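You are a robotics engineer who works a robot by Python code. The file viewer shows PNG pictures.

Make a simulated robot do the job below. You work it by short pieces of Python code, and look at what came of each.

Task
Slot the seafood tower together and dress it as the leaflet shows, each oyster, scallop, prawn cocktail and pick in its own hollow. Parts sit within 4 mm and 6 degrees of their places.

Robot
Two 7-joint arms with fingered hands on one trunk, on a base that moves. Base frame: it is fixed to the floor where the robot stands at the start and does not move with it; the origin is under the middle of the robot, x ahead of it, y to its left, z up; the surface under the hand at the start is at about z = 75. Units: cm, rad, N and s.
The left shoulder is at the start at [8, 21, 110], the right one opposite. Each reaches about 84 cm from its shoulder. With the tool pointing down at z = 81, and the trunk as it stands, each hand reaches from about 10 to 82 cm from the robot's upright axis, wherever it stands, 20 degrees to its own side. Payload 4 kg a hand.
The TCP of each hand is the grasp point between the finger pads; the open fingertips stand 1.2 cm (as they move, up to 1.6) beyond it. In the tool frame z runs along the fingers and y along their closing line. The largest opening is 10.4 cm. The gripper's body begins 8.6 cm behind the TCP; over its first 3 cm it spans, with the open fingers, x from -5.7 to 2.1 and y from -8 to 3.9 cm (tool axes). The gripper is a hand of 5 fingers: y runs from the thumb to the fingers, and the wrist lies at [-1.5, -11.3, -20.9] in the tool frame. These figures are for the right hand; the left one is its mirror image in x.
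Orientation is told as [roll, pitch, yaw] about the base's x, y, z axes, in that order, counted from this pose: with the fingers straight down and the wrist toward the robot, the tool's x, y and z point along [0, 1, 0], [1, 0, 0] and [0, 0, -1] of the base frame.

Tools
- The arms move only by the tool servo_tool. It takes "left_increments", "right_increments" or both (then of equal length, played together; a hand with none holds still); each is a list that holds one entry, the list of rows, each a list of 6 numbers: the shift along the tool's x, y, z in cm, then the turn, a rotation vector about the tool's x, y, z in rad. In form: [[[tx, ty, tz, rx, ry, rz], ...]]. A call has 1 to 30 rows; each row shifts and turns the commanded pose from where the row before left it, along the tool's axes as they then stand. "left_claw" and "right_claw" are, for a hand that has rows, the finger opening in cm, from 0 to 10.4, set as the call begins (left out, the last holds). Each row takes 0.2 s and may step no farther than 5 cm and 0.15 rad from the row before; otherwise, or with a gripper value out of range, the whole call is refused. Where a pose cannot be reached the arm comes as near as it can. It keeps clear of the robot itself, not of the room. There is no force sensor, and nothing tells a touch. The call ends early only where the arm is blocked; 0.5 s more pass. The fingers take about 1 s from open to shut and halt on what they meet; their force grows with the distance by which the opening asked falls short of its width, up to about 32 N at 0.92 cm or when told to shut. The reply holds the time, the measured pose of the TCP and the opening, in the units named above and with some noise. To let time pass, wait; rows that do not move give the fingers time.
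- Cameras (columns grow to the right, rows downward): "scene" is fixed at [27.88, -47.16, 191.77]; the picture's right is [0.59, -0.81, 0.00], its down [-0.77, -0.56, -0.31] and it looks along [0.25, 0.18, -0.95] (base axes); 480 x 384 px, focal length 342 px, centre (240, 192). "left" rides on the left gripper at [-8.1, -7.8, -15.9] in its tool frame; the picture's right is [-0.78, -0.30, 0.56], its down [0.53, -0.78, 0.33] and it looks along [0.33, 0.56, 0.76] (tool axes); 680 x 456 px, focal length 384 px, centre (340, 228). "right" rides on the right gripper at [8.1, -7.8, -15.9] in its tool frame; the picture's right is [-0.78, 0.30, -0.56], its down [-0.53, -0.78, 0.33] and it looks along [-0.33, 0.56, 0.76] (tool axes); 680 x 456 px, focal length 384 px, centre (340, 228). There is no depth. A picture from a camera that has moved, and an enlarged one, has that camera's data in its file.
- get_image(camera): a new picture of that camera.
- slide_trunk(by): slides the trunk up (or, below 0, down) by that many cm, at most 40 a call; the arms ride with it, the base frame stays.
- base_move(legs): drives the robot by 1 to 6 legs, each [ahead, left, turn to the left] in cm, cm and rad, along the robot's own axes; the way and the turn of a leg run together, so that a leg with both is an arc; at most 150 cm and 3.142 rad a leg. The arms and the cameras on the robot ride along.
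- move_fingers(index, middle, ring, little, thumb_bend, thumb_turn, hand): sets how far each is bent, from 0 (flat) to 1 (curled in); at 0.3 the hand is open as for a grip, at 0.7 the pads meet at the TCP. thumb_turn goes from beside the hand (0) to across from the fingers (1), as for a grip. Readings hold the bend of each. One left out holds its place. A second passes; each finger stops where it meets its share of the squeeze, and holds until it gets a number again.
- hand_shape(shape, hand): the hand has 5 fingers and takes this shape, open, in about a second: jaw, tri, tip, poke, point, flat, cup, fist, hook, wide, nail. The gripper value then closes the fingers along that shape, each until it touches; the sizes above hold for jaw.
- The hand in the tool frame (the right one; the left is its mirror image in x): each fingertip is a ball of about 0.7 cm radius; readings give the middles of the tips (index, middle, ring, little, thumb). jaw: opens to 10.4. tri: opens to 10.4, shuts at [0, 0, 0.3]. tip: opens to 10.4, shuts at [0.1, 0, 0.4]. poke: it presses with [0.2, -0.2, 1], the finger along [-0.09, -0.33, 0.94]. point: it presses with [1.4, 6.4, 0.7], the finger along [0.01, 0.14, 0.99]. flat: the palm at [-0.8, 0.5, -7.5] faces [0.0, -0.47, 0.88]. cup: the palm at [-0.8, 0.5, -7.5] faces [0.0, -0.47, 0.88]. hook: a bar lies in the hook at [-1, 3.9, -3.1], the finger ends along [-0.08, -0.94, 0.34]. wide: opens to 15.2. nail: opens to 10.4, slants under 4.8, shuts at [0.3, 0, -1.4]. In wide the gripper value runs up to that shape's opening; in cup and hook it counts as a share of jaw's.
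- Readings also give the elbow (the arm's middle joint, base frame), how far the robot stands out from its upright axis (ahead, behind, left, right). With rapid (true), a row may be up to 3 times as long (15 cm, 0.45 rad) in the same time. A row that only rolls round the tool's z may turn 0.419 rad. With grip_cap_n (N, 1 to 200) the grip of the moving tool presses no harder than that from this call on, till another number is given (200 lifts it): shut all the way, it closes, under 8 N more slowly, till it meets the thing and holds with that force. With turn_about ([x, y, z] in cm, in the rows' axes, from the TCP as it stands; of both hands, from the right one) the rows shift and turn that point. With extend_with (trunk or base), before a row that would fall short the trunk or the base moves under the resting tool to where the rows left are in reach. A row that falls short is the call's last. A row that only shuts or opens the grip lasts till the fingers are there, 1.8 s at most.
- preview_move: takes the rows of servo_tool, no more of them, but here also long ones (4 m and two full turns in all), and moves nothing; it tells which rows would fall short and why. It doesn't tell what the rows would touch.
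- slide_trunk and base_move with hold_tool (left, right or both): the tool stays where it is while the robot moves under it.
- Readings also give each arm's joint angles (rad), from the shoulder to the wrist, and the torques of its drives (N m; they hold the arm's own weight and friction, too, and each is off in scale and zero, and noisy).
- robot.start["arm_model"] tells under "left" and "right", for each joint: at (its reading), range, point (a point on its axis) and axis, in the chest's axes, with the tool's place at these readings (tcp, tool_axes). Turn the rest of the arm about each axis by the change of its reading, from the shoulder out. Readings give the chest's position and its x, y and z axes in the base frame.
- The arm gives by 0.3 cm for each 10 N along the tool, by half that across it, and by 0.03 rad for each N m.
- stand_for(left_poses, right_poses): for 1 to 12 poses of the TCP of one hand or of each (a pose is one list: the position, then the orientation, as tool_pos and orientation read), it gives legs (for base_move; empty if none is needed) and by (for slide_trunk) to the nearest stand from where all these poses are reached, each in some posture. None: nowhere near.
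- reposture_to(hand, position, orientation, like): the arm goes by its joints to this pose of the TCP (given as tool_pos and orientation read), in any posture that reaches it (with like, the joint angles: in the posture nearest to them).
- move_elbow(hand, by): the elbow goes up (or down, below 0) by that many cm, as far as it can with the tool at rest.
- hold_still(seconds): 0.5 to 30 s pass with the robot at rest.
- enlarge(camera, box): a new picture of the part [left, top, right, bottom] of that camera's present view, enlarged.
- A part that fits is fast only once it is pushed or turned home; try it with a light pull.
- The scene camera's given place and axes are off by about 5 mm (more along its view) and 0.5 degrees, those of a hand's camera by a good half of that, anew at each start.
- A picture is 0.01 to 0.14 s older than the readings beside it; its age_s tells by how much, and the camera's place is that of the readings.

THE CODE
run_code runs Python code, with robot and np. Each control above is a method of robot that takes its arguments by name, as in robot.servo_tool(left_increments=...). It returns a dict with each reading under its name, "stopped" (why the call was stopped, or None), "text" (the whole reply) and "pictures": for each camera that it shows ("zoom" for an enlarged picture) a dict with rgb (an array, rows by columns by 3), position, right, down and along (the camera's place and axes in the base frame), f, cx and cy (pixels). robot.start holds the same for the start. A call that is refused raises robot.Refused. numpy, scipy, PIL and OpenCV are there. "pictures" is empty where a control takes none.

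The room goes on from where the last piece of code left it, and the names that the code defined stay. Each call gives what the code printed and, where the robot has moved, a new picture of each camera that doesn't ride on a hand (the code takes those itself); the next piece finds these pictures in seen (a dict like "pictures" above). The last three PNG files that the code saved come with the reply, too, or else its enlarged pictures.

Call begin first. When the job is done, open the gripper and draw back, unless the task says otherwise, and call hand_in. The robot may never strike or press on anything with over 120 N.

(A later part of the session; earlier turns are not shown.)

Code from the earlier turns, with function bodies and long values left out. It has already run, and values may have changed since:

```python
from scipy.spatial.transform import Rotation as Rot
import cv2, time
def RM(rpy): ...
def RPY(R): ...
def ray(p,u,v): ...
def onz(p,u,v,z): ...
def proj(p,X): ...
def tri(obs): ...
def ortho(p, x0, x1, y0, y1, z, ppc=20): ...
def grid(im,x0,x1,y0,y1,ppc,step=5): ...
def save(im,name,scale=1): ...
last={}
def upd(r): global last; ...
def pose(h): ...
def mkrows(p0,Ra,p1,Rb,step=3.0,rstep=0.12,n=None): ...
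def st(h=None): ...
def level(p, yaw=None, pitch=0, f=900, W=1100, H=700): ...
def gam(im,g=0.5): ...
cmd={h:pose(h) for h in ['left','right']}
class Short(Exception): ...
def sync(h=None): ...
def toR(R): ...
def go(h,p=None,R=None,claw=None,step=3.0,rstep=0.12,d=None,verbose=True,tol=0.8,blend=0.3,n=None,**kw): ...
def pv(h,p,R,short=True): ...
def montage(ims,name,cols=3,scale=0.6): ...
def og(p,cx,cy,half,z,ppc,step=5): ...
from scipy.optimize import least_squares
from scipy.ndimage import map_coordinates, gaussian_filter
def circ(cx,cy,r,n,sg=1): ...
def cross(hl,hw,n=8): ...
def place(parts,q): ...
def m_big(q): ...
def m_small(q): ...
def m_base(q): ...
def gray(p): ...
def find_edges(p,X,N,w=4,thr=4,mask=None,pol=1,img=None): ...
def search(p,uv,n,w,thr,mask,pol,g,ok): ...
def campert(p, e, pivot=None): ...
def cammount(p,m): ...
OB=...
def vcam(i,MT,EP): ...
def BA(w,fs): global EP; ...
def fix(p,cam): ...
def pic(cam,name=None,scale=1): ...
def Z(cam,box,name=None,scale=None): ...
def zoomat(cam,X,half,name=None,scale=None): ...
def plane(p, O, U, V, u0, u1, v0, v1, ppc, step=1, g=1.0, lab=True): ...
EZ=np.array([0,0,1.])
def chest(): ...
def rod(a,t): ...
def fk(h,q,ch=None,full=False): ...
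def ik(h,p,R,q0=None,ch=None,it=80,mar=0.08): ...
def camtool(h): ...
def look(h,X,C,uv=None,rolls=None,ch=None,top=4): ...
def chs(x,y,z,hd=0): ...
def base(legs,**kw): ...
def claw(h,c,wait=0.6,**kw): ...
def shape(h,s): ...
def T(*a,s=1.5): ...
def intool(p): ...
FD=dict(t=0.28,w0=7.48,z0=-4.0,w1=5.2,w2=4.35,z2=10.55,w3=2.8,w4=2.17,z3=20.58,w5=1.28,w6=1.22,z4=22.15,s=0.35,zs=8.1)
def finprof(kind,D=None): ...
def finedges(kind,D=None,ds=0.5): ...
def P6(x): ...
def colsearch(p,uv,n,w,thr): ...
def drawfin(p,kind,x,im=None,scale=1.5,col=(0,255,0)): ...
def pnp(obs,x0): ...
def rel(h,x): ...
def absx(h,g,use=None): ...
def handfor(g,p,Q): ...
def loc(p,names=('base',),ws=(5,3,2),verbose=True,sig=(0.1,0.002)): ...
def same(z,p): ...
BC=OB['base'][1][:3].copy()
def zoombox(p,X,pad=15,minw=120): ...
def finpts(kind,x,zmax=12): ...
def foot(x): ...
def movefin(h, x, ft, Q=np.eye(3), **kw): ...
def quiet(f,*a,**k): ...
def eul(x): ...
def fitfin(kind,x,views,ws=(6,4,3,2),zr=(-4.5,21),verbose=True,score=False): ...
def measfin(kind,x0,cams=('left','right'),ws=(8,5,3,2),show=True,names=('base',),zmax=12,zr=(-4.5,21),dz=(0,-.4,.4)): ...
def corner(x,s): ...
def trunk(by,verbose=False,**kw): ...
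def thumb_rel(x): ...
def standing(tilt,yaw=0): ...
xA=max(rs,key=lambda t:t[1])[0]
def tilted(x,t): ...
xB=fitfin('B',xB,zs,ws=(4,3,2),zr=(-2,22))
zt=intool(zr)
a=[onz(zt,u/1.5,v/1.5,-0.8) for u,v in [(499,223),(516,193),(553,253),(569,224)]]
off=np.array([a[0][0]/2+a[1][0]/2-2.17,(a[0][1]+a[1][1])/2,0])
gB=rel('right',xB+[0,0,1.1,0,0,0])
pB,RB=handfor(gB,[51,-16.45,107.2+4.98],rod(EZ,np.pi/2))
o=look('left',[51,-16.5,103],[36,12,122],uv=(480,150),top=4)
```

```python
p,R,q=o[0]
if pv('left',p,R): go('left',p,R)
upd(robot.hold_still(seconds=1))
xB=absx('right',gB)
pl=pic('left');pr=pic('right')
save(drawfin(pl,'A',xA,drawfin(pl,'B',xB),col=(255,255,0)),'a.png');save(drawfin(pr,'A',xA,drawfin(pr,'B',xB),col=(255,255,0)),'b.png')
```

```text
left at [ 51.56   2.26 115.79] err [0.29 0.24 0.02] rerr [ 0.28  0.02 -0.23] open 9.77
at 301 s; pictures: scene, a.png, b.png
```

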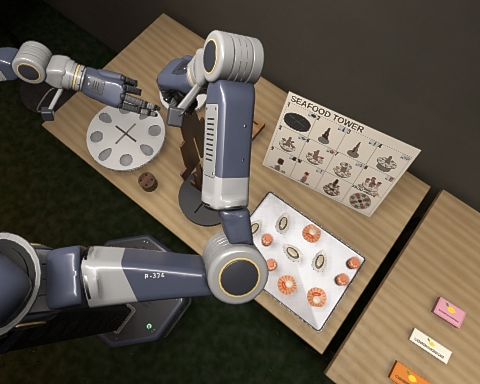

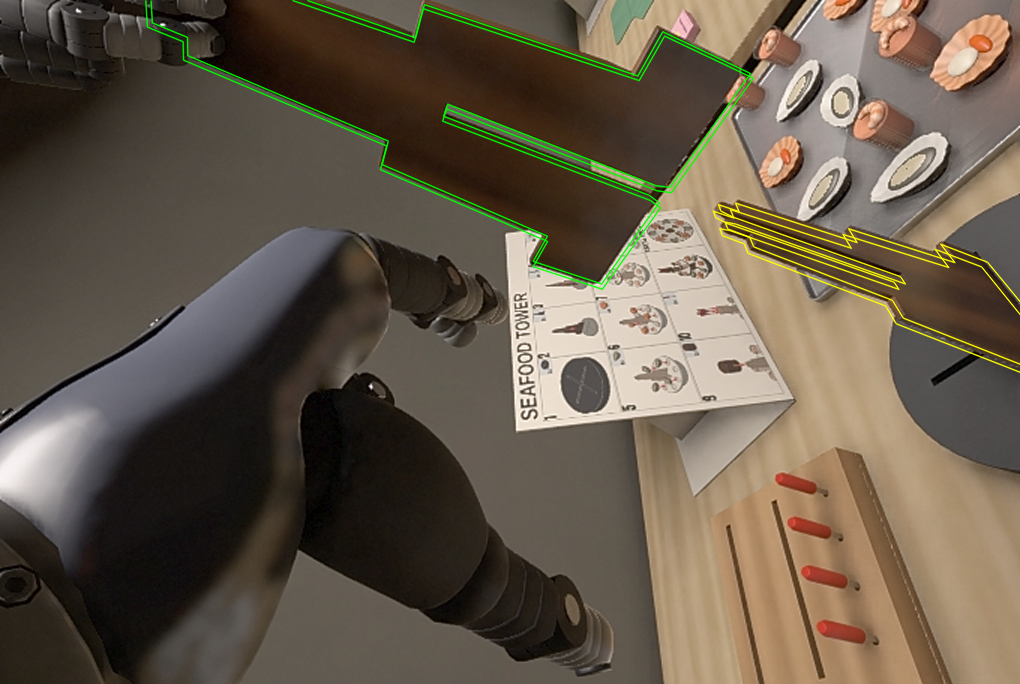

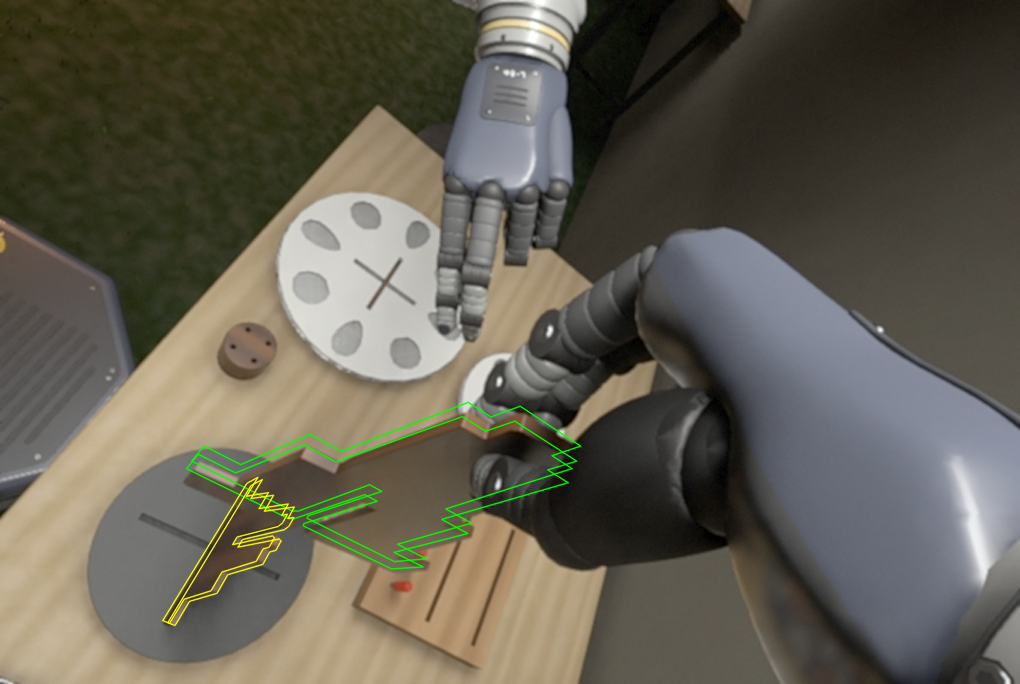

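```python
def fin_obs(kind,x,p,w,zr):
    X0,Tn0,N10,N20=FE[kind]
    t,R=P6(x);X,Tn,N1,N2=X0@R.T+t,Tn0@R.T,N10@R.T,N20@R.T
    V=p['position']-X; f1=(V*N1).sum(1)>0; f2=(V*N2).sum(1)>0
    vis=(f1!=f2)|(f1&f2&(N20[:,2]>0.9)&(w<5))
    sel=np.where(vis&(X0[:,2]>zr[0])&(X0[:,2]<zr[1])&(np.abs(X0[:,1])>0.6))[0]
    uv=proj(p,X[sel]);tt=proj(p,X[sel]+.01*Tn[sel])-uv;n=np.stack([tt[:,1],-tt[:,0]],1);n/=np.linalg.norm(n,axis=1)[:,None]
    k=np.sqrt(p['f']/384)
    ok,e=colsearch(p,uv,n,w*k,2.0); sel=sel[ok]
    return X0[sel],e[ok],n[ok],k/np.where(np.abs(N20[sel,2])>0.9,2.0,1.0)
FE={k:finedges(k,ds=0.35) for k in 'AB'}
def joint(xs,views,ws=(7,5,3,2),zrs={},discs=('base',),sig={}):
    # views: list of (full picture, [zooms]); xs: dict kind->pose
    ks=list(xs); x=np.concatenate([xs[k][:6] for k in ks]+[np.zeros(6)]*len(views)); x0=x.copy(); nk=len(ks)
    sg=np.concatenate([sig.get(k,[1,1,1,.1,.1,.1]) for k in ks]+[[.12]*3+[.0025]*3]*len(views))
    def cam(x,i,p): return campert(p,x[6*(nk+i):6*(nk+i)+6],views[i][0]['tcp'][0] if 'tcp' in views[i][0] else None)
    for w in ws:
        obs=[]
        for i,(pf,zz) in enumerate(views):
            gray(pf)
            for nm in discs:
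                X,N=OB[nm][0](OB[nm][1]); ok,E,n=find_edges(cam(x,i,pf),X,N,min(w,4),4 if nm=='base' else 10); obs.append((i,pf,None,X[ok],E[ok],n[ok],1.0))
            for z in zz:
                if 'c' not in z: colsearch(z,np.zeros((1,2)),np.array([[1.,0]]),2,1)
                for j,k in enumerate(ks): obs.append((i,z,j)+fin_obs(k,x[6*j:6*j+6],cam(x,i,z),w,zrs.get(k,(-4.5,22.5))))
        fs=max(0.45,w/4)
        def res(x,raw=False):
            R=[]
            for i,p,j,X,E,n,k in obs:
                if j is not None: t,Q=P6(x[6*j:6*j+6]); X=X@Q.T+t
                R.append(((proj(cam(x,i,p),X)-E)*n).sum(1)/k)
            if raw: return R
            r=np.concatenate(R); return np.r_[np.sign(r)*fs*np.sqrt(np.log1p((r/fs)**2))/0.8,(x-x0)/sg]
        x=least_squares(res,x,x_scale=sg,max_nfev=12).x
    print('inl',[ '%d/%d'%((np.abs(r)<0.8).sum(),len(r)) for r in res(x,True)],'cam',(x[6*nk:].reshape(-1,6)*[1,1,1,57,57,57]).round(2).tolist())
    return {k:x[6*j:6*j+6] for j,k in enumerate(ks)},[[cam(x,i,z) for z in v[1]] for i,v in enumerate(views)]
def top(x): t,R=P6(x); return t+R@[0,0,FD['z4']]
def shots(X,cams=('left','right')):
    V=[]
    for c in cams:
        p=pic(c); V.append((p,[same(Z(c,zoombox(p,X)),p)]))
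    return V
def both(show=True,ws=(7,5,3,2),zmaxB=12):
    global xA,xB,VV
    V=shots(np.vstack([finpts('B',xB,zmaxB),finpts('A',xA,25)[[3,6,7,-4]]]))
    xs,VV=joint({'A':xA,'B':xB},V,ws=ws,zrs={'A':(-3,22.5),'B':(-5.5,21)},sig={'A':[.1,.1,.1,.005,.05,.01]})
    xA,xB=xs['A'],xs['B']
    print('A top',top(xA),eul(xA),'| B foot-Atop',foot(xB)-top(xA),'B foot-base',foot(xB)-BC,eul(xB))
    if show:
        for z,nm in zip(VV,['a.png','b.png']): save(drawfin(z[0],'A',xA,drawfin(z[0],'B',xB),col=(255,255,0)),nm)
V=shots(np.vstack([finpts('B',xB,12),finpts('A',xA,25)[[3,6,7,-4]]]))
save(V[0][1][0]['rgb'],'a.png',1.5);save(V[1][1][0]['rgb'],'b.png',1.5)
```

```text
at 304 s; pictures: a.png, b.png
```

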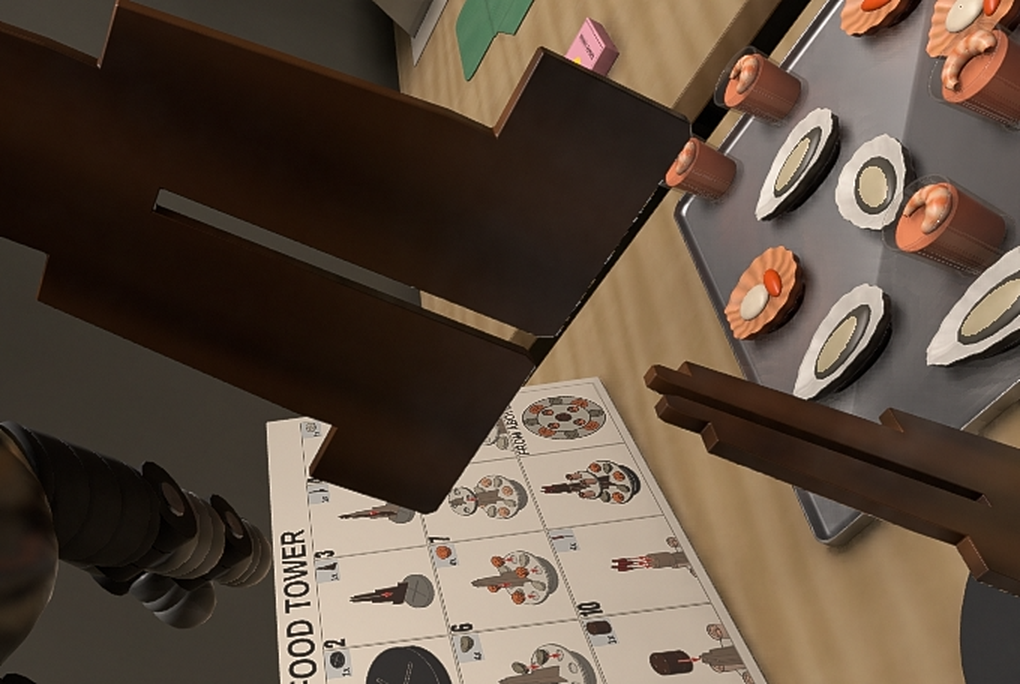

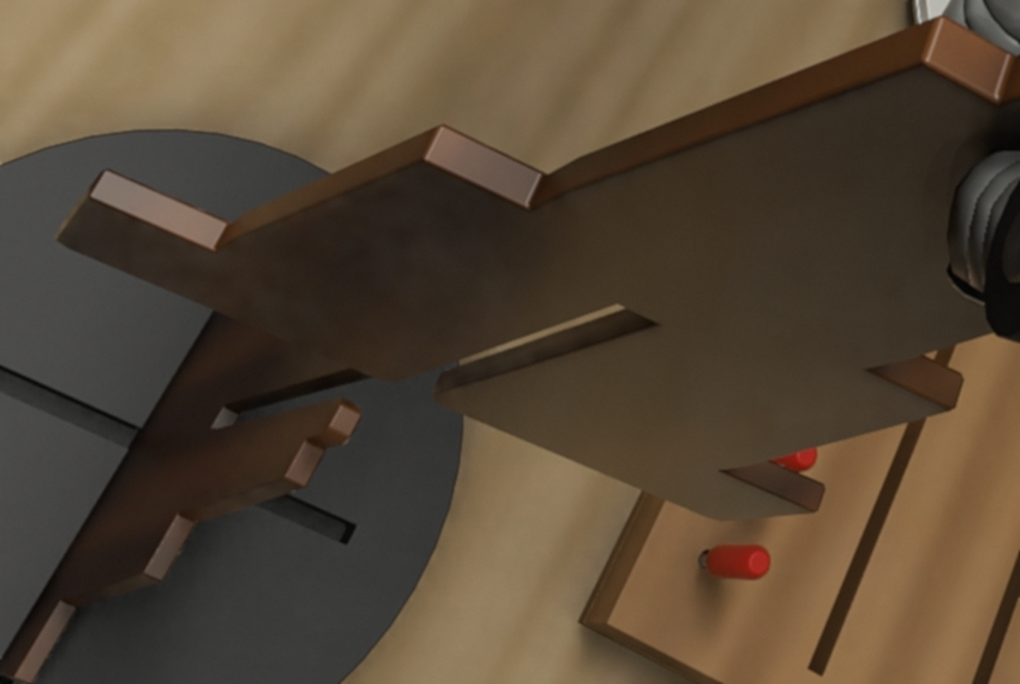

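```python
zl=V[0][1][0];zr=V[1][1][0];t=FD['t']
xB=pnp([(zr,[t,2.18,20.58],943,17),(zr,[-t,2.18,20.58],923,62),(zr,[t,4.36,10.55],443,125),(zr,[-t,4.36,10.55],424,158),(zr,[t,7.47,0],105,169),(zr,[-t,-7.47,0],816,511),(zr,[-t,-4.36,10.55],955,407),
 (zl,[-t,7.47,0],540,47),(zl,[t,-7.47,0],313,477),(zl,[t,-4.36,10.55],38,299)],xB)
both(ws=(5,3,2))
```

```text
[ 50.95 -16.52 112.28  -0.01   0.     1.62] 1.891478255200894
inl ['52/62', '99/113', '112/154', '136/136', '93/96', '166/200'] cam [[0.32, -0.3, -0.19, 0.28, -0.04, -0.04], [-0.15, 0.22, -0.12, -0.16, -0.09, 0.22]]
A top [ 50.84 -16.31 103.15] [-0.19  1.4  -0.26] | B foot-Atop [ 0.16 -0.14  4.04] B foot-base [ 0.89  0.04 29.73] [-0.76  0.69 89.36]
at 306 s; pictures: a.png, b.png
```

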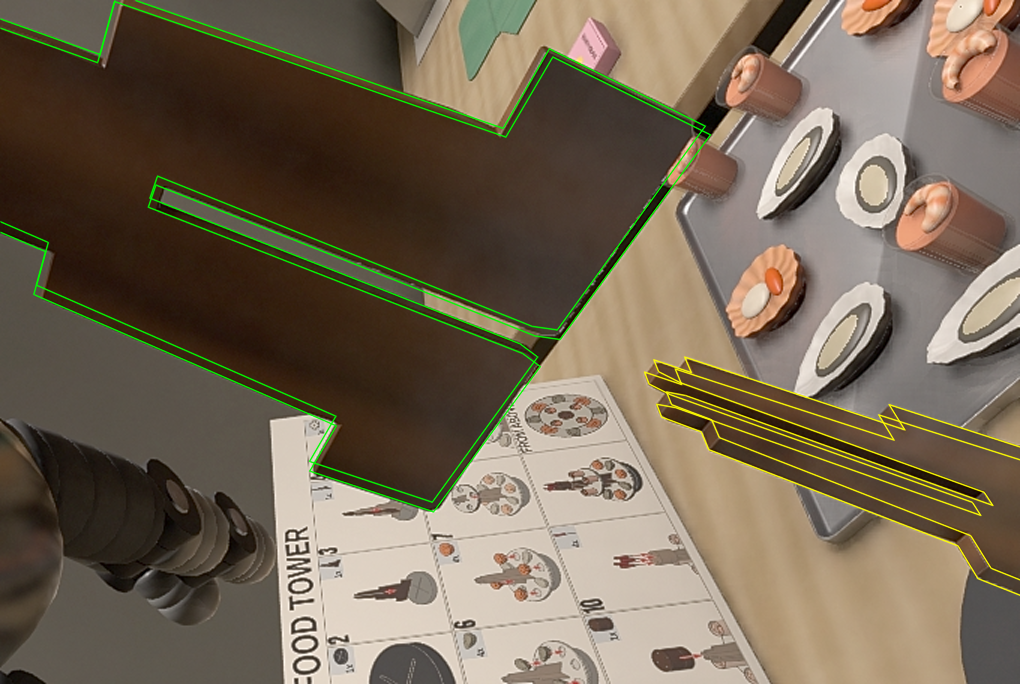

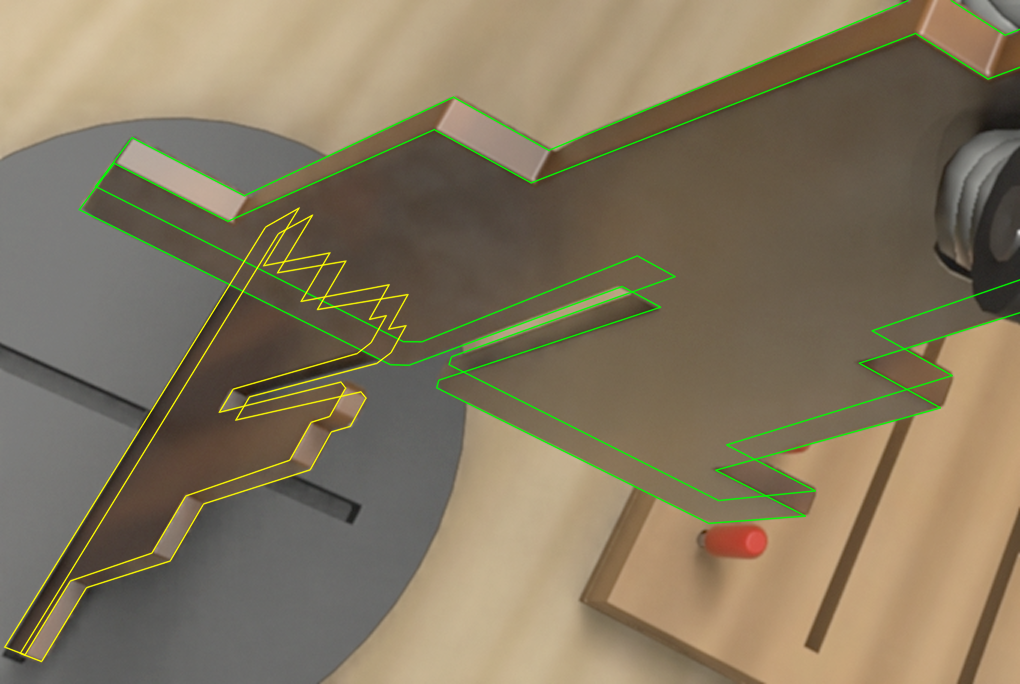

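```python
ims=[]
for i in range(6):
    r=upd(robot.hold_still(seconds=0.7)); z=Z('right',[110,250,370,424]); ims.append(z['rgb'])
    print(r['time_s'],r['right_opening'],r['right_fingertips'][:2],r['right_fingertips'][4],r['right_tool_pos'],r['right_orientation'])
montage(ims,'a.png',3,0.6)
```

```text
309.0 0.01 [[0.88, 0.77, 0.33], [-0.81, 0.69, 0.45]] [0.02, -0.96, 0.21] [50.75, -16.33, 131.98] [0.002, -0.006, 1.572]
310.1 0.01 [[0.88, 0.77, 0.33], [-0.81, 0.69, 0.45]] [0.02, -0.96, 0.21] [50.75, -16.33, 131.98] [0.002, -0.006, 1.572]
311.2 0.01 [[0.88, 0.77, 0.33], [-0.81, 0.69, 0.45]] [0.02, -0.96, 0.21] [50.75, -16.33, 131.98] [0.002, -0.006, 1.572]
312.3 0.01 [[0.88, 0.77, 0.33], [-0.81, 0.69, 0.45]] [0.02, -0.96, 0.21] [50.75, -16.33, 131.98] [0.002, -0.006, 1.572]
313.4 0.01 [[0.88, 0.77, 0.33], [-0.95, 0.78, 0.36]] [-0.05, -0.86, 0.32] [50.75, -16.33, 131.98] [0.002, -0.006, 1.572]
314.4 0.01 [[0.88, 0.77, 0.33], [-0.95, 0.78, 0.36]] [-0.05, -0.86, 0.32] [50.75, -16.33, 131.98] [0.002, -0.006, 1.572]
at 315 s; pictures: scene, a.png
```

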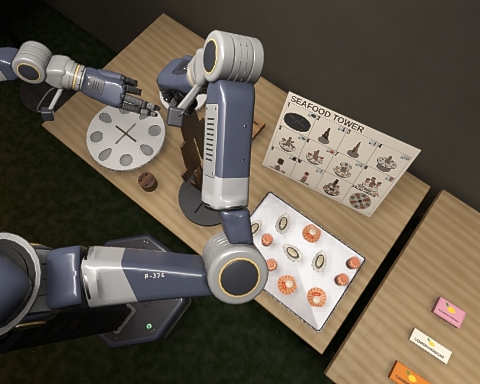

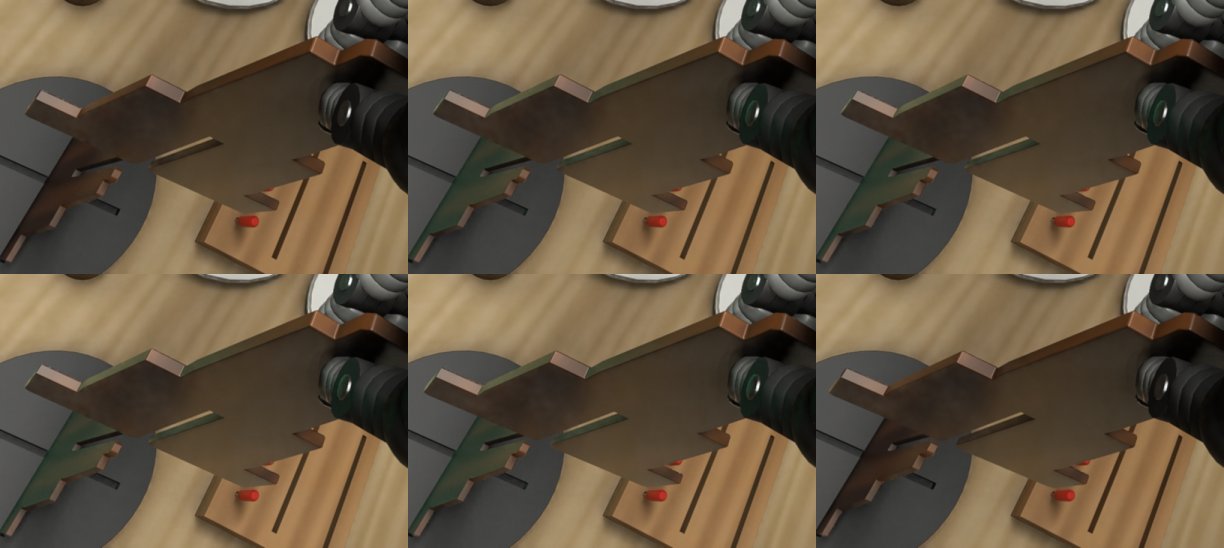

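```python
trunk(-3.2); xB[2]-=3.2; upd(robot.hold_still(seconds=1))
both(ws=(9,6,4,3,2))
```

```text
inl ['68/69', '99/110', '101/137', '134/135', '86/95', '46/86'] cam [[0.16, -0.23, -0.09, 0.18, -0.01, -0.17], [-0.07, 0.18, -0.12, -0.14, -0.05, 0.25]]
A top [ 50.87 -16.32 103.13] [-0.26  1.48 -0.29] | B foot-Atop [-0.23 -0.22  1.17] B foot-base [ 0.53 -0.05 26.84] [ 0.37  0.79 90.11]
at 320 s; pictures: scene, a.png, b.png
```

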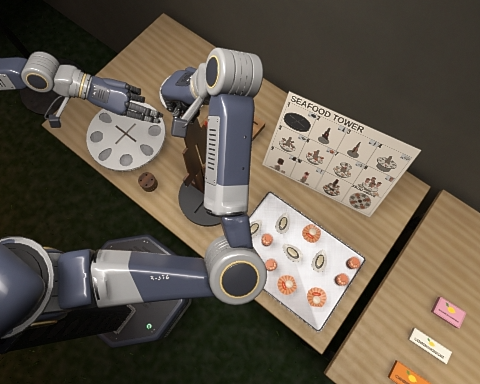

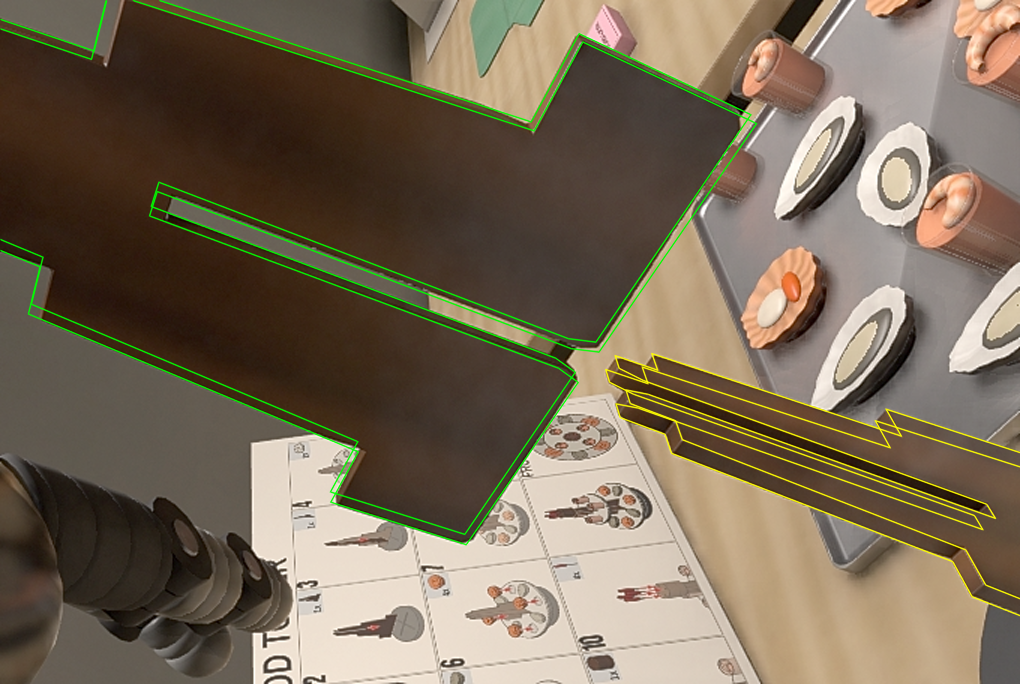

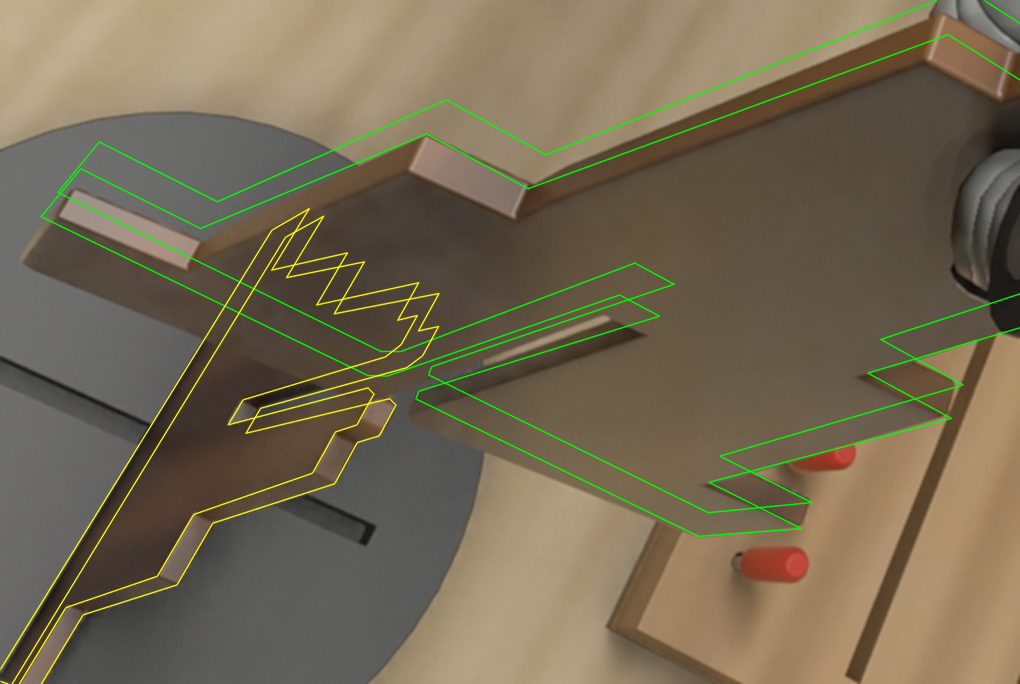

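```python
def edge_score(kind,x,p,zr=(-5.5,21)):
    if 'E' not in p:
        colsearch(p,np.zeros((1,2)),np.array([[1.,0]]),2,1)
        g=gaussian_filter(p['c'],(1.2,1.2,0)); p['E']=(np.gradient(g,axis=1),np.gradient(g,axis=0))
    X0,Tn0,N10,N20=FE[kind]
    t,R=P6(x);X,Tn,N1,N2=X0@R.T+t,Tn0@R.T,N10@R.T,N20@R.T
    V=p['position']-X; f1=(V*N1).sum(1)>0; f2=(V*N2).sum(1)>0
    sel=((f1!=f2)|(f1&f2&(N20[:,2]>0.9)))&(X0[:,2]>zr[0])&(X0[:,2]<zr[1])&(np.abs(X0[:,1])>0.6)
    uv=proj(p,X[sel]);tt=proj(p,X[sel]+.01*Tn[sel])-uv;n=np.stack([tt[:,1],-tt[:,0]],1);n/=np.linalg.norm(n,axis=1)[:,None]
    H,W=p['c'].shape[:2]; ij=uv.astype(int); ok=(ij[:,0]>=0)&(ij[:,0]<W)&(ij[:,1]>=0)&(ij[:,1]<H); ij=ij[ok];n=n[ok]
    d=p['E'][0][ij[:,1],ij[:,0]]*n[:,:1]+p['E'][1][ij[:,1],ij[:,0]]*n[:,1:]
    return np.minimum(np.linalg.norm(d,axis=1),6).sum()
def swing(kind,x,views,rng=(2.0,1.5,6),zg=19.8,nrand=1500):
    t,Q=P6(x);g=t+Q@[0,0,zg]; rs=np.random.RandomState(0)
    def mk(e):
        Q2=Q@Rot.from_rotvec(np.radians(e[:3])).as_matrix(); return np.r_[g+e[3:]-Q2@[0,0,zg],Rot.from_matrix(Q2).as_rotvec()]
    mu=np.zeros(6);sd=np.array([rng[1]/2,rng[0]/2,rng[2]/2,.15,.15,.15])
    for it in range(5):
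        E=mu+sd*rs.randn(nrand if it==0 else 300,6); sc=np.array([sum(edge_score(kind,mk(e),p) for p in views) for e in E])
        b=E[np.argsort(-sc)[:12]]; mu=(b.mean(0)+b[0])/2; sd=b.std(0)*0.8+0.01
    return mk(b[0])
def both(show=True,ws=(5,3,2),zmaxB=12,zrB=(-5.5,21)):
    global xA,xB,VV
    V=shots(np.vstack([finpts('B',xB,zmaxB),finpts('A',xA,25)[[3,6,7,-4]]]))
    xB=swing('B',xB,[V[1][1][0]])
    xs,VV=joint({'A':xA,'B':xB},V,ws=ws,zrs={'A':(-3,22.5),'B':zrB},sig={'A':[.1,.1,.1,.005,.05,.01]})
    xA,xB=xs['A'],xs['B']
    print('A top',top(xA),eul(xA),'| B foot-Atop',foot(xB)-top(xA),'B foot-base',foot(xB)-BC,eul(xB))
    if show:
        for z,nm in zip(VV,['a.png','b.png']): save(drawfin(z[0],'A',xA,drawfin(z[0],'B',xB),col=(255,255,0)),nm)
xB[1]-=0.3
t0=time.time();both(ws=(8,5,3,2));print(time.time()-t0)
```

```text
inl ['67/69', '102/110', '127/162', '134/134', '92/96', '166/203'] cam [[0.05, -0.06, -0.04, 0.09, -0.04, -0.01], [-0.02, 0.11, -0.01, -0.08, 0.02, 0.04]]
A top [ 50.91 -16.37 103.06] [-0.14  1.63 -0.19] | B foot-Atop [-0.54 -0.37  1.1 ] B foot-base [ 0.26 -0.25 26.7 ] [ 1.24  0.95 91.59]
14.00063943862915
at 323 s; pictures: a.png, b.png
```

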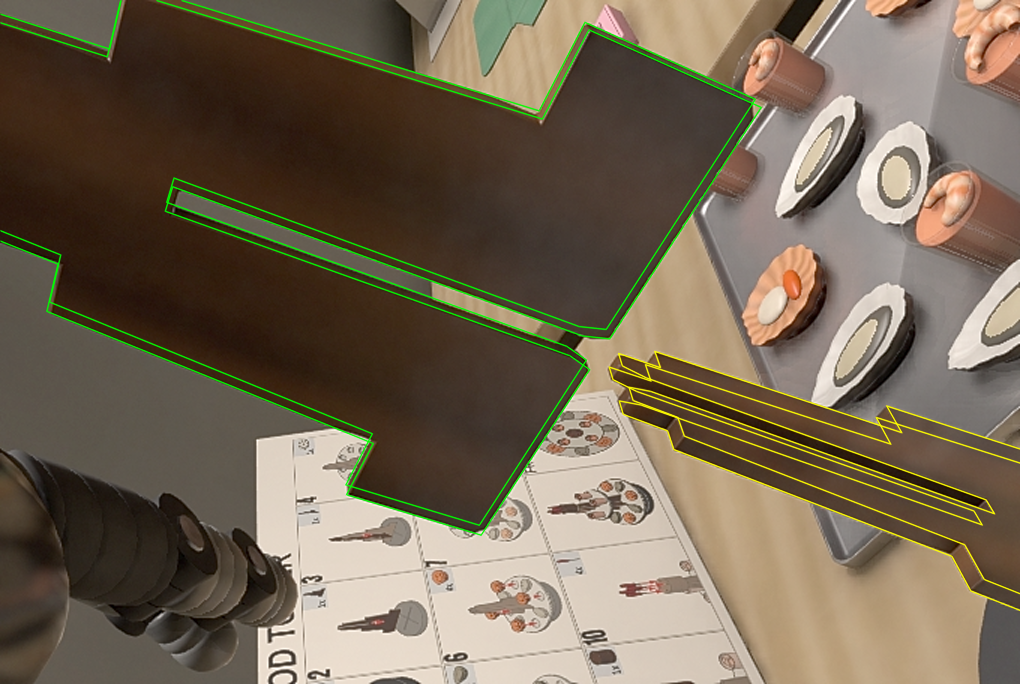

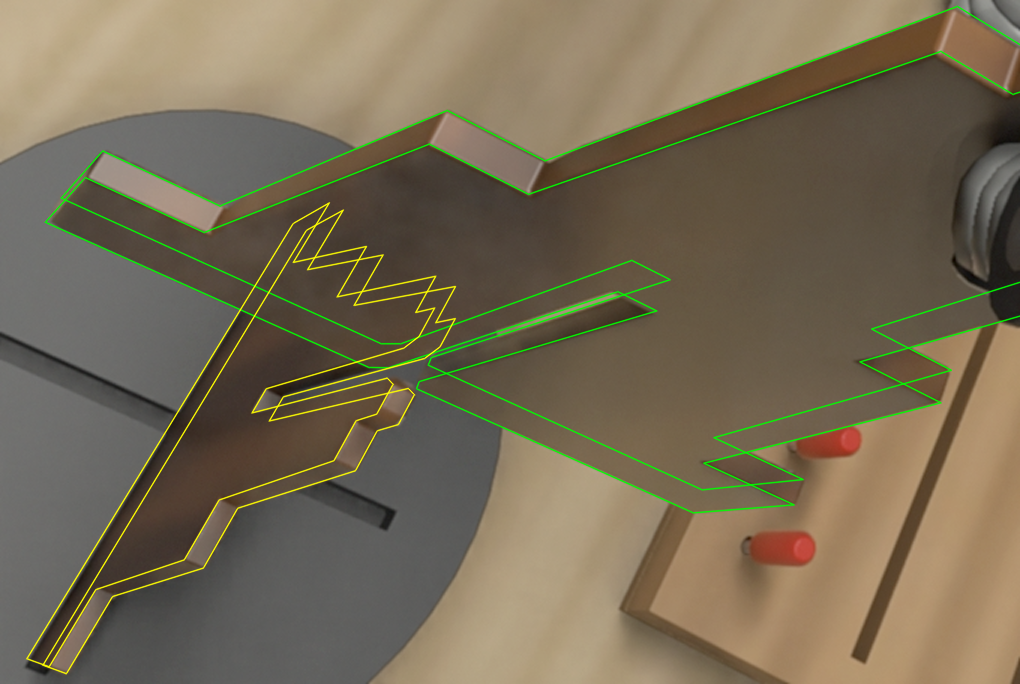

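```python
def series(n=12,dt=0.0,cam='right',box=[110,250,370,424]):
    ims=[];ts=[]
    for i in range(n):
        z=Z(cam,box); ims.append(z['rgb']); ts.append(time.time())
        if dt: time.sleep(dt)
    return ims,np.array(ts)-ts[0]
def track(ims,pts,r=14):
    g=[cv2.cvtColor(i,cv2.COLOR_RGB2GRAY) for i in ims]; P=np.array(pts,np.float32)[:,None]
    out=[]
    for k in g:
        Q,s,e=cv2.calcOpticalFlowPyrLK(g[0],k,P,None,winSize=(21,21),maxLevel=3); out.append((Q-P)[:,0].ravel())
    return np.array(out)
t0=robot.hold_still(seconds=0.5)['time_s']
ims,ts=series(16)
r=upd(robot.hold_still(seconds=0.5)); print(r['time_s']-t0)
save(ims[0],'a.png',1.5)
X=np.array([[-.26,7.47,0],[-.26,-7.47,0],[0,4.36,10.55]])@P6(xB)[1].T+xB[:3]
z=Z('right',[110,250,370,424]); pts=proj(same(z,VV[1][0]),X); print(pts)
print(np.c_[ts,track(ims,pts)])
```

```text
4.5
[[ 35.52 156.14]
 [441.07 343.41]
 [237.56 127.41]]
[[ 0.    0.    0.    0.    0.    0.    0.  ]
 [ 1.66 -3.16  1.31 -0.35  3.29 -1.26  0.59]
 [ 2.69 -0.49 -0.41  0.58  1.98  0.1  -0.28]
 [ 4.19 -2.15  0.56 -0.08  3.51 -0.71  0.2 ]
 [ 5.36 -1.8  -0.1   1.34 15.55 -0.18 -0.15]
 [ 6.64 -1.74  0.14  0.33  5.49 -0.38 -0.04]
 [ 7.91 -2.12  0.29  1.44 16.   -0.31 -0.06]
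 [ 9.12 -0.99 -0.9   1.07 14.3   0.28 -0.96]
 [10.3   2.39 -4.86  0.39 10.07  2.28 -3.87]
 [11.46  2.19 -4.44 -1.61  4.5   1.76 -3.55]
 [13.01  2.24 -5.1   1.43 15.45  2.43 -4.08]
 [14.43  2.28 -4.83  0.29  9.64  2.14 -3.86]
 [15.89  2.39 -4.72 -0.41  6.18  2.1  -3.79]
 [17.06  2.38 -4.99  0.53 11.34  2.24 -3.98]
 [18.15  2.43 -4.43 -1.22  5.09  1.92 -3.6 ]
 [20.29  2.62 -4.68 -1.44  4.54  1.97 -3.69]]
at 331 s; pictures: scene, a.png
```

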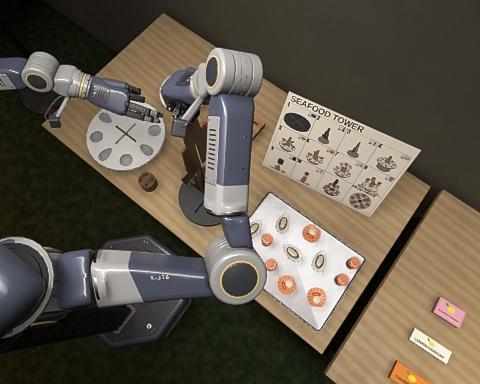

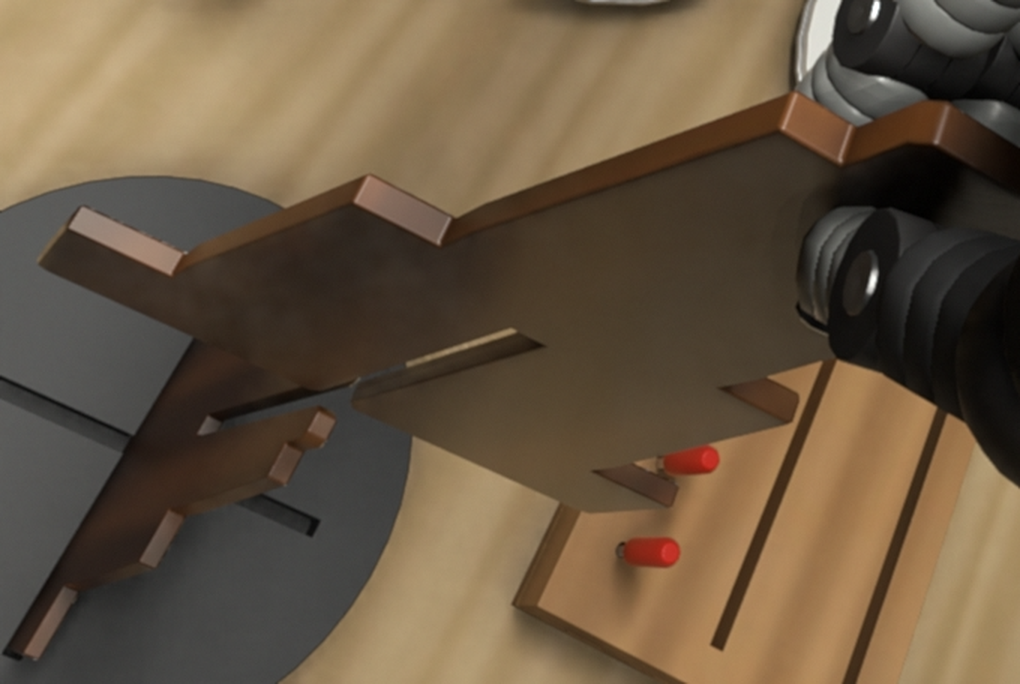

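```python
both(show=False)
e=foot(xB)-top(xA); d=np.array([-e[0],-e[1],0.55-e[2]])
go('right',d=d,n=3); xB[:3]+=d; upd(robot.hold_still(seconds=0.7))
both()
```

```text
inl ['67/69', '101/111', '125/162', '131/133', '91/97', '163/200'] cam [[0.01, -0.05, -0.11, 0.02, -0.09, 0.04], [0.01, 0.05, 0.03, -0.04, 0.05, -0.03]]
A top [ 50.93 -16.4  103.04] [-0.09  1.72 -0.03] | B foot-Atop [ 0.11 -0.28  1.09] B foot-base [ 0.93 -0.18 26.68] [-0.41  0.71 90.28]
right at [ 50.64 -16.09 128.24] err [-0.11  0.21 -0.03] rerr [ 0.17  0.17 -0.02] open 0.0
inl ['67/68', '102/110', '129/172', '135/136', '90/95', '161/200'] cam [[0.01, -0.05, -0.05, 0.05, -0.06, 0.03], [0.05, 0.07, 0.01, -0.03, -0.03, 0.03]]
A top [ 50.92 -16.38 103.04] [-0.18  1.64 -0.14] | B foot-Atop [-0.08  0.09  0.51] B foot-base [ 0.73  0.2  26.09] [-0.35  0.57 90.33]
at 338 s; pictures: scene, a.png, b.png
```

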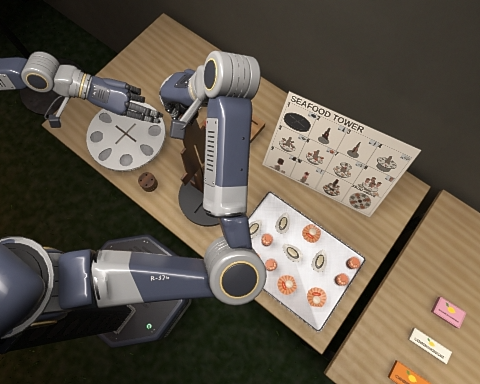

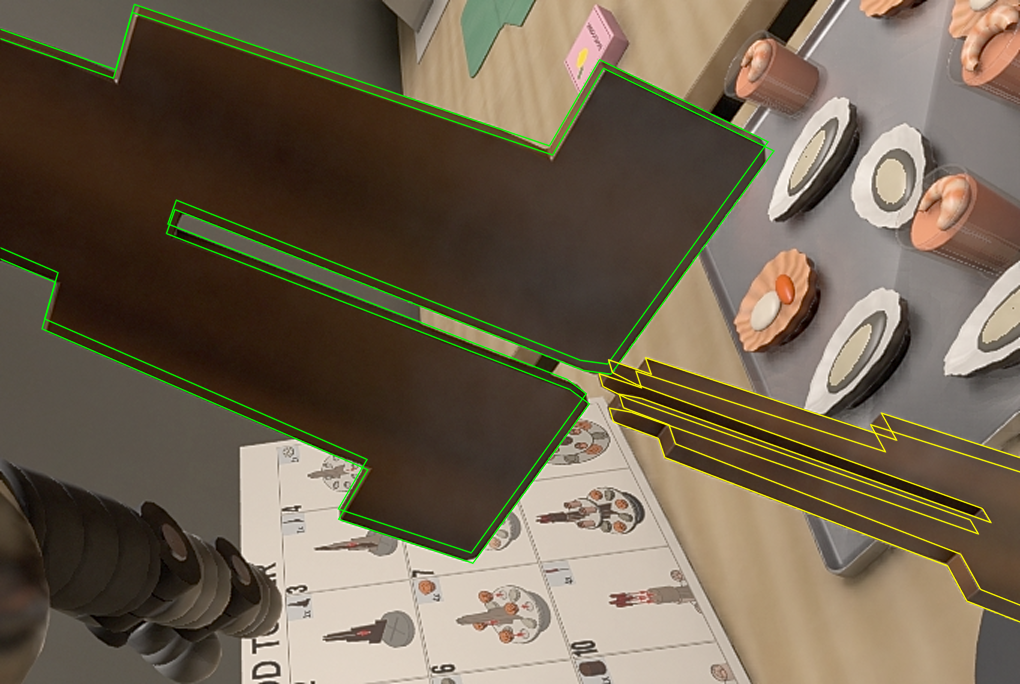

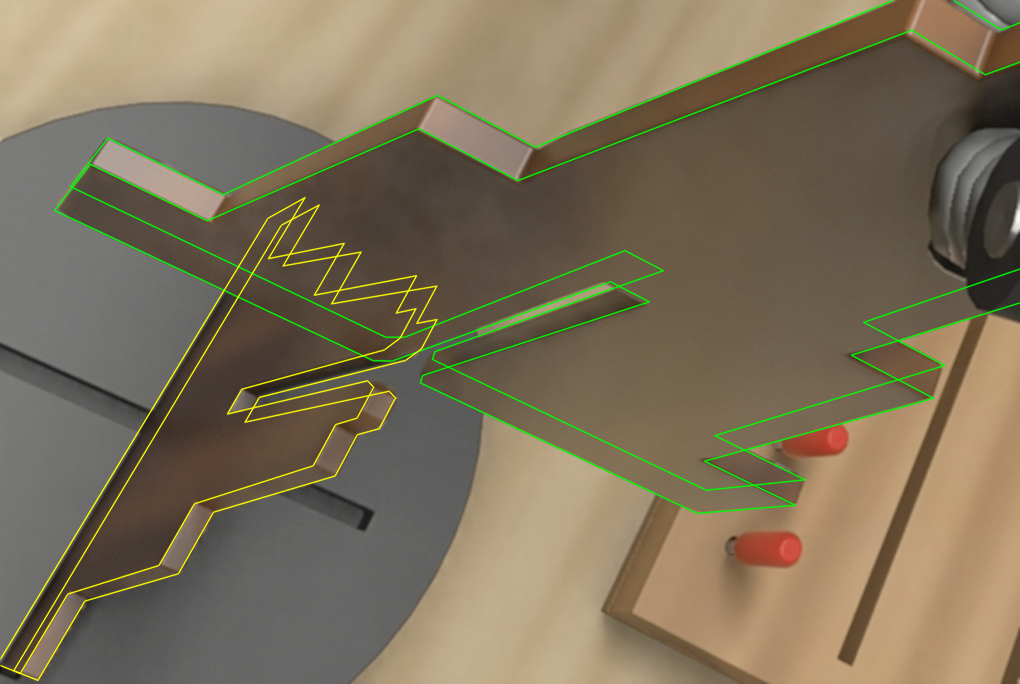

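```python
trunk(-1.0); xB[2]-=1.0; upd(robot.hold_still(seconds=0.5))
print(pose('right')[0]-cmd['right'][0])
both()
```

```text
[-0.1   0.27 -0.01]
inl ['70/73', '93/107', '130/169', '133/133', '91/96', '168/200'] cam [[0.03, 0.06, -0.04, 0.02, -0.05, 0.15], [0.02, -0.03, 0.04, -0.08, -0.03, -0.11]]
A top [ 50.93 -16.38 103.03] [-0.18  1.67 -0.11] | B foot-Atop [-0.03  0.02 -0.43] B foot-base [ 0.79  0.13 25.14] [-0.47  0.68 90.32]
at 343 s; pictures: scene, a.png, b.png
```

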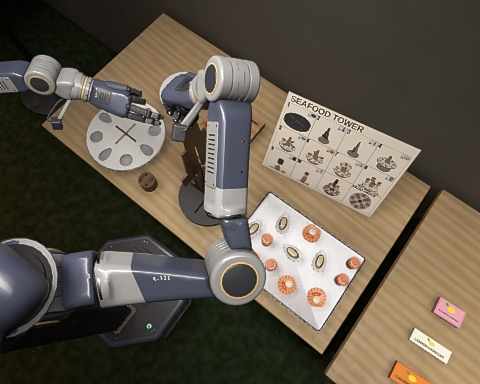

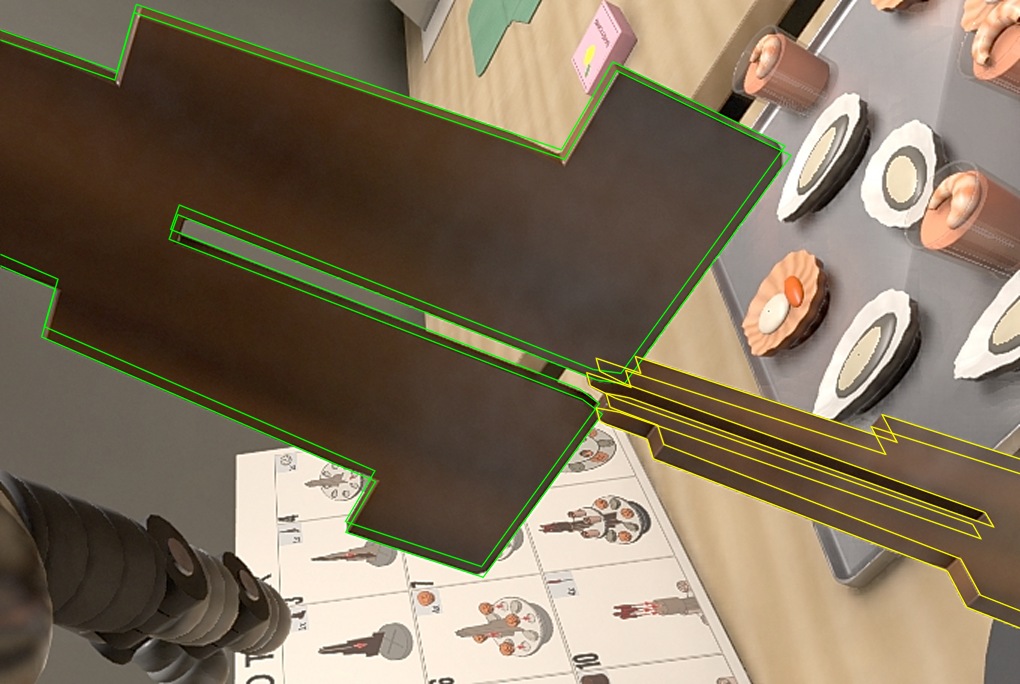

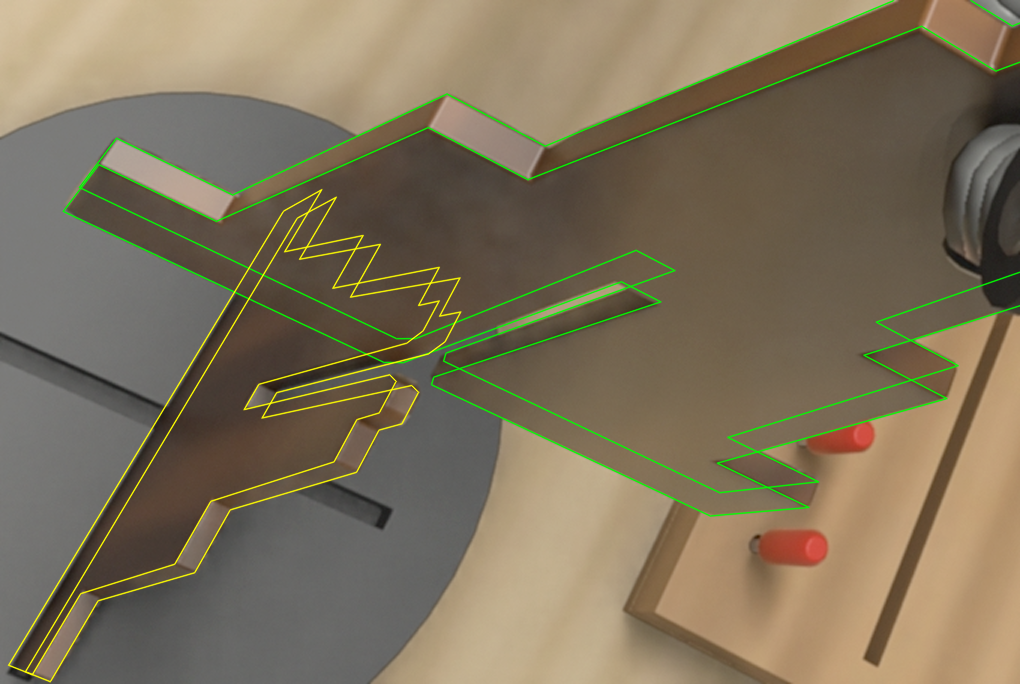

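```python
def down(total,step=1.0,h='right',lim=0.35):
    e0=pose(h)[0][2]-cmd[h][0][2]; done=0
    while done<total-1e-6:
        s=min(step,total-done); trunk(-s); done+=s
        e=pose(h)[0]-cmd[h][0]
        if e[2]-e0>lim: print('blocked?',done,e); break
    print('down',done,'err',e); return done
d=down(5,1.0); xB[2]-=d
go('left',d=[0,0,3],verbose=False)
both()
```

```text
down 5.0 err [-0.05  0.25  0.03]
inl ['82/85', '52/72', '132/175', '130/136', '53/75', '160/199'] cam [[-0.05, 0.0, -0.08, 0.03, -0.01, -0.04], [-0.02, -0.03, 0.02, -0.1, 0.05, 0.01]]
A top [ 50.36 -16.34 103.08] [-0.28  0.62 -0.05] | B foot-Atop [-0.02 -0.18 -5.45] B foot-base [ 0.23 -0.03 20.18] [ 1.08  1.02 91.62]
at 351 s; pictures: scene, a.png, b.png
```

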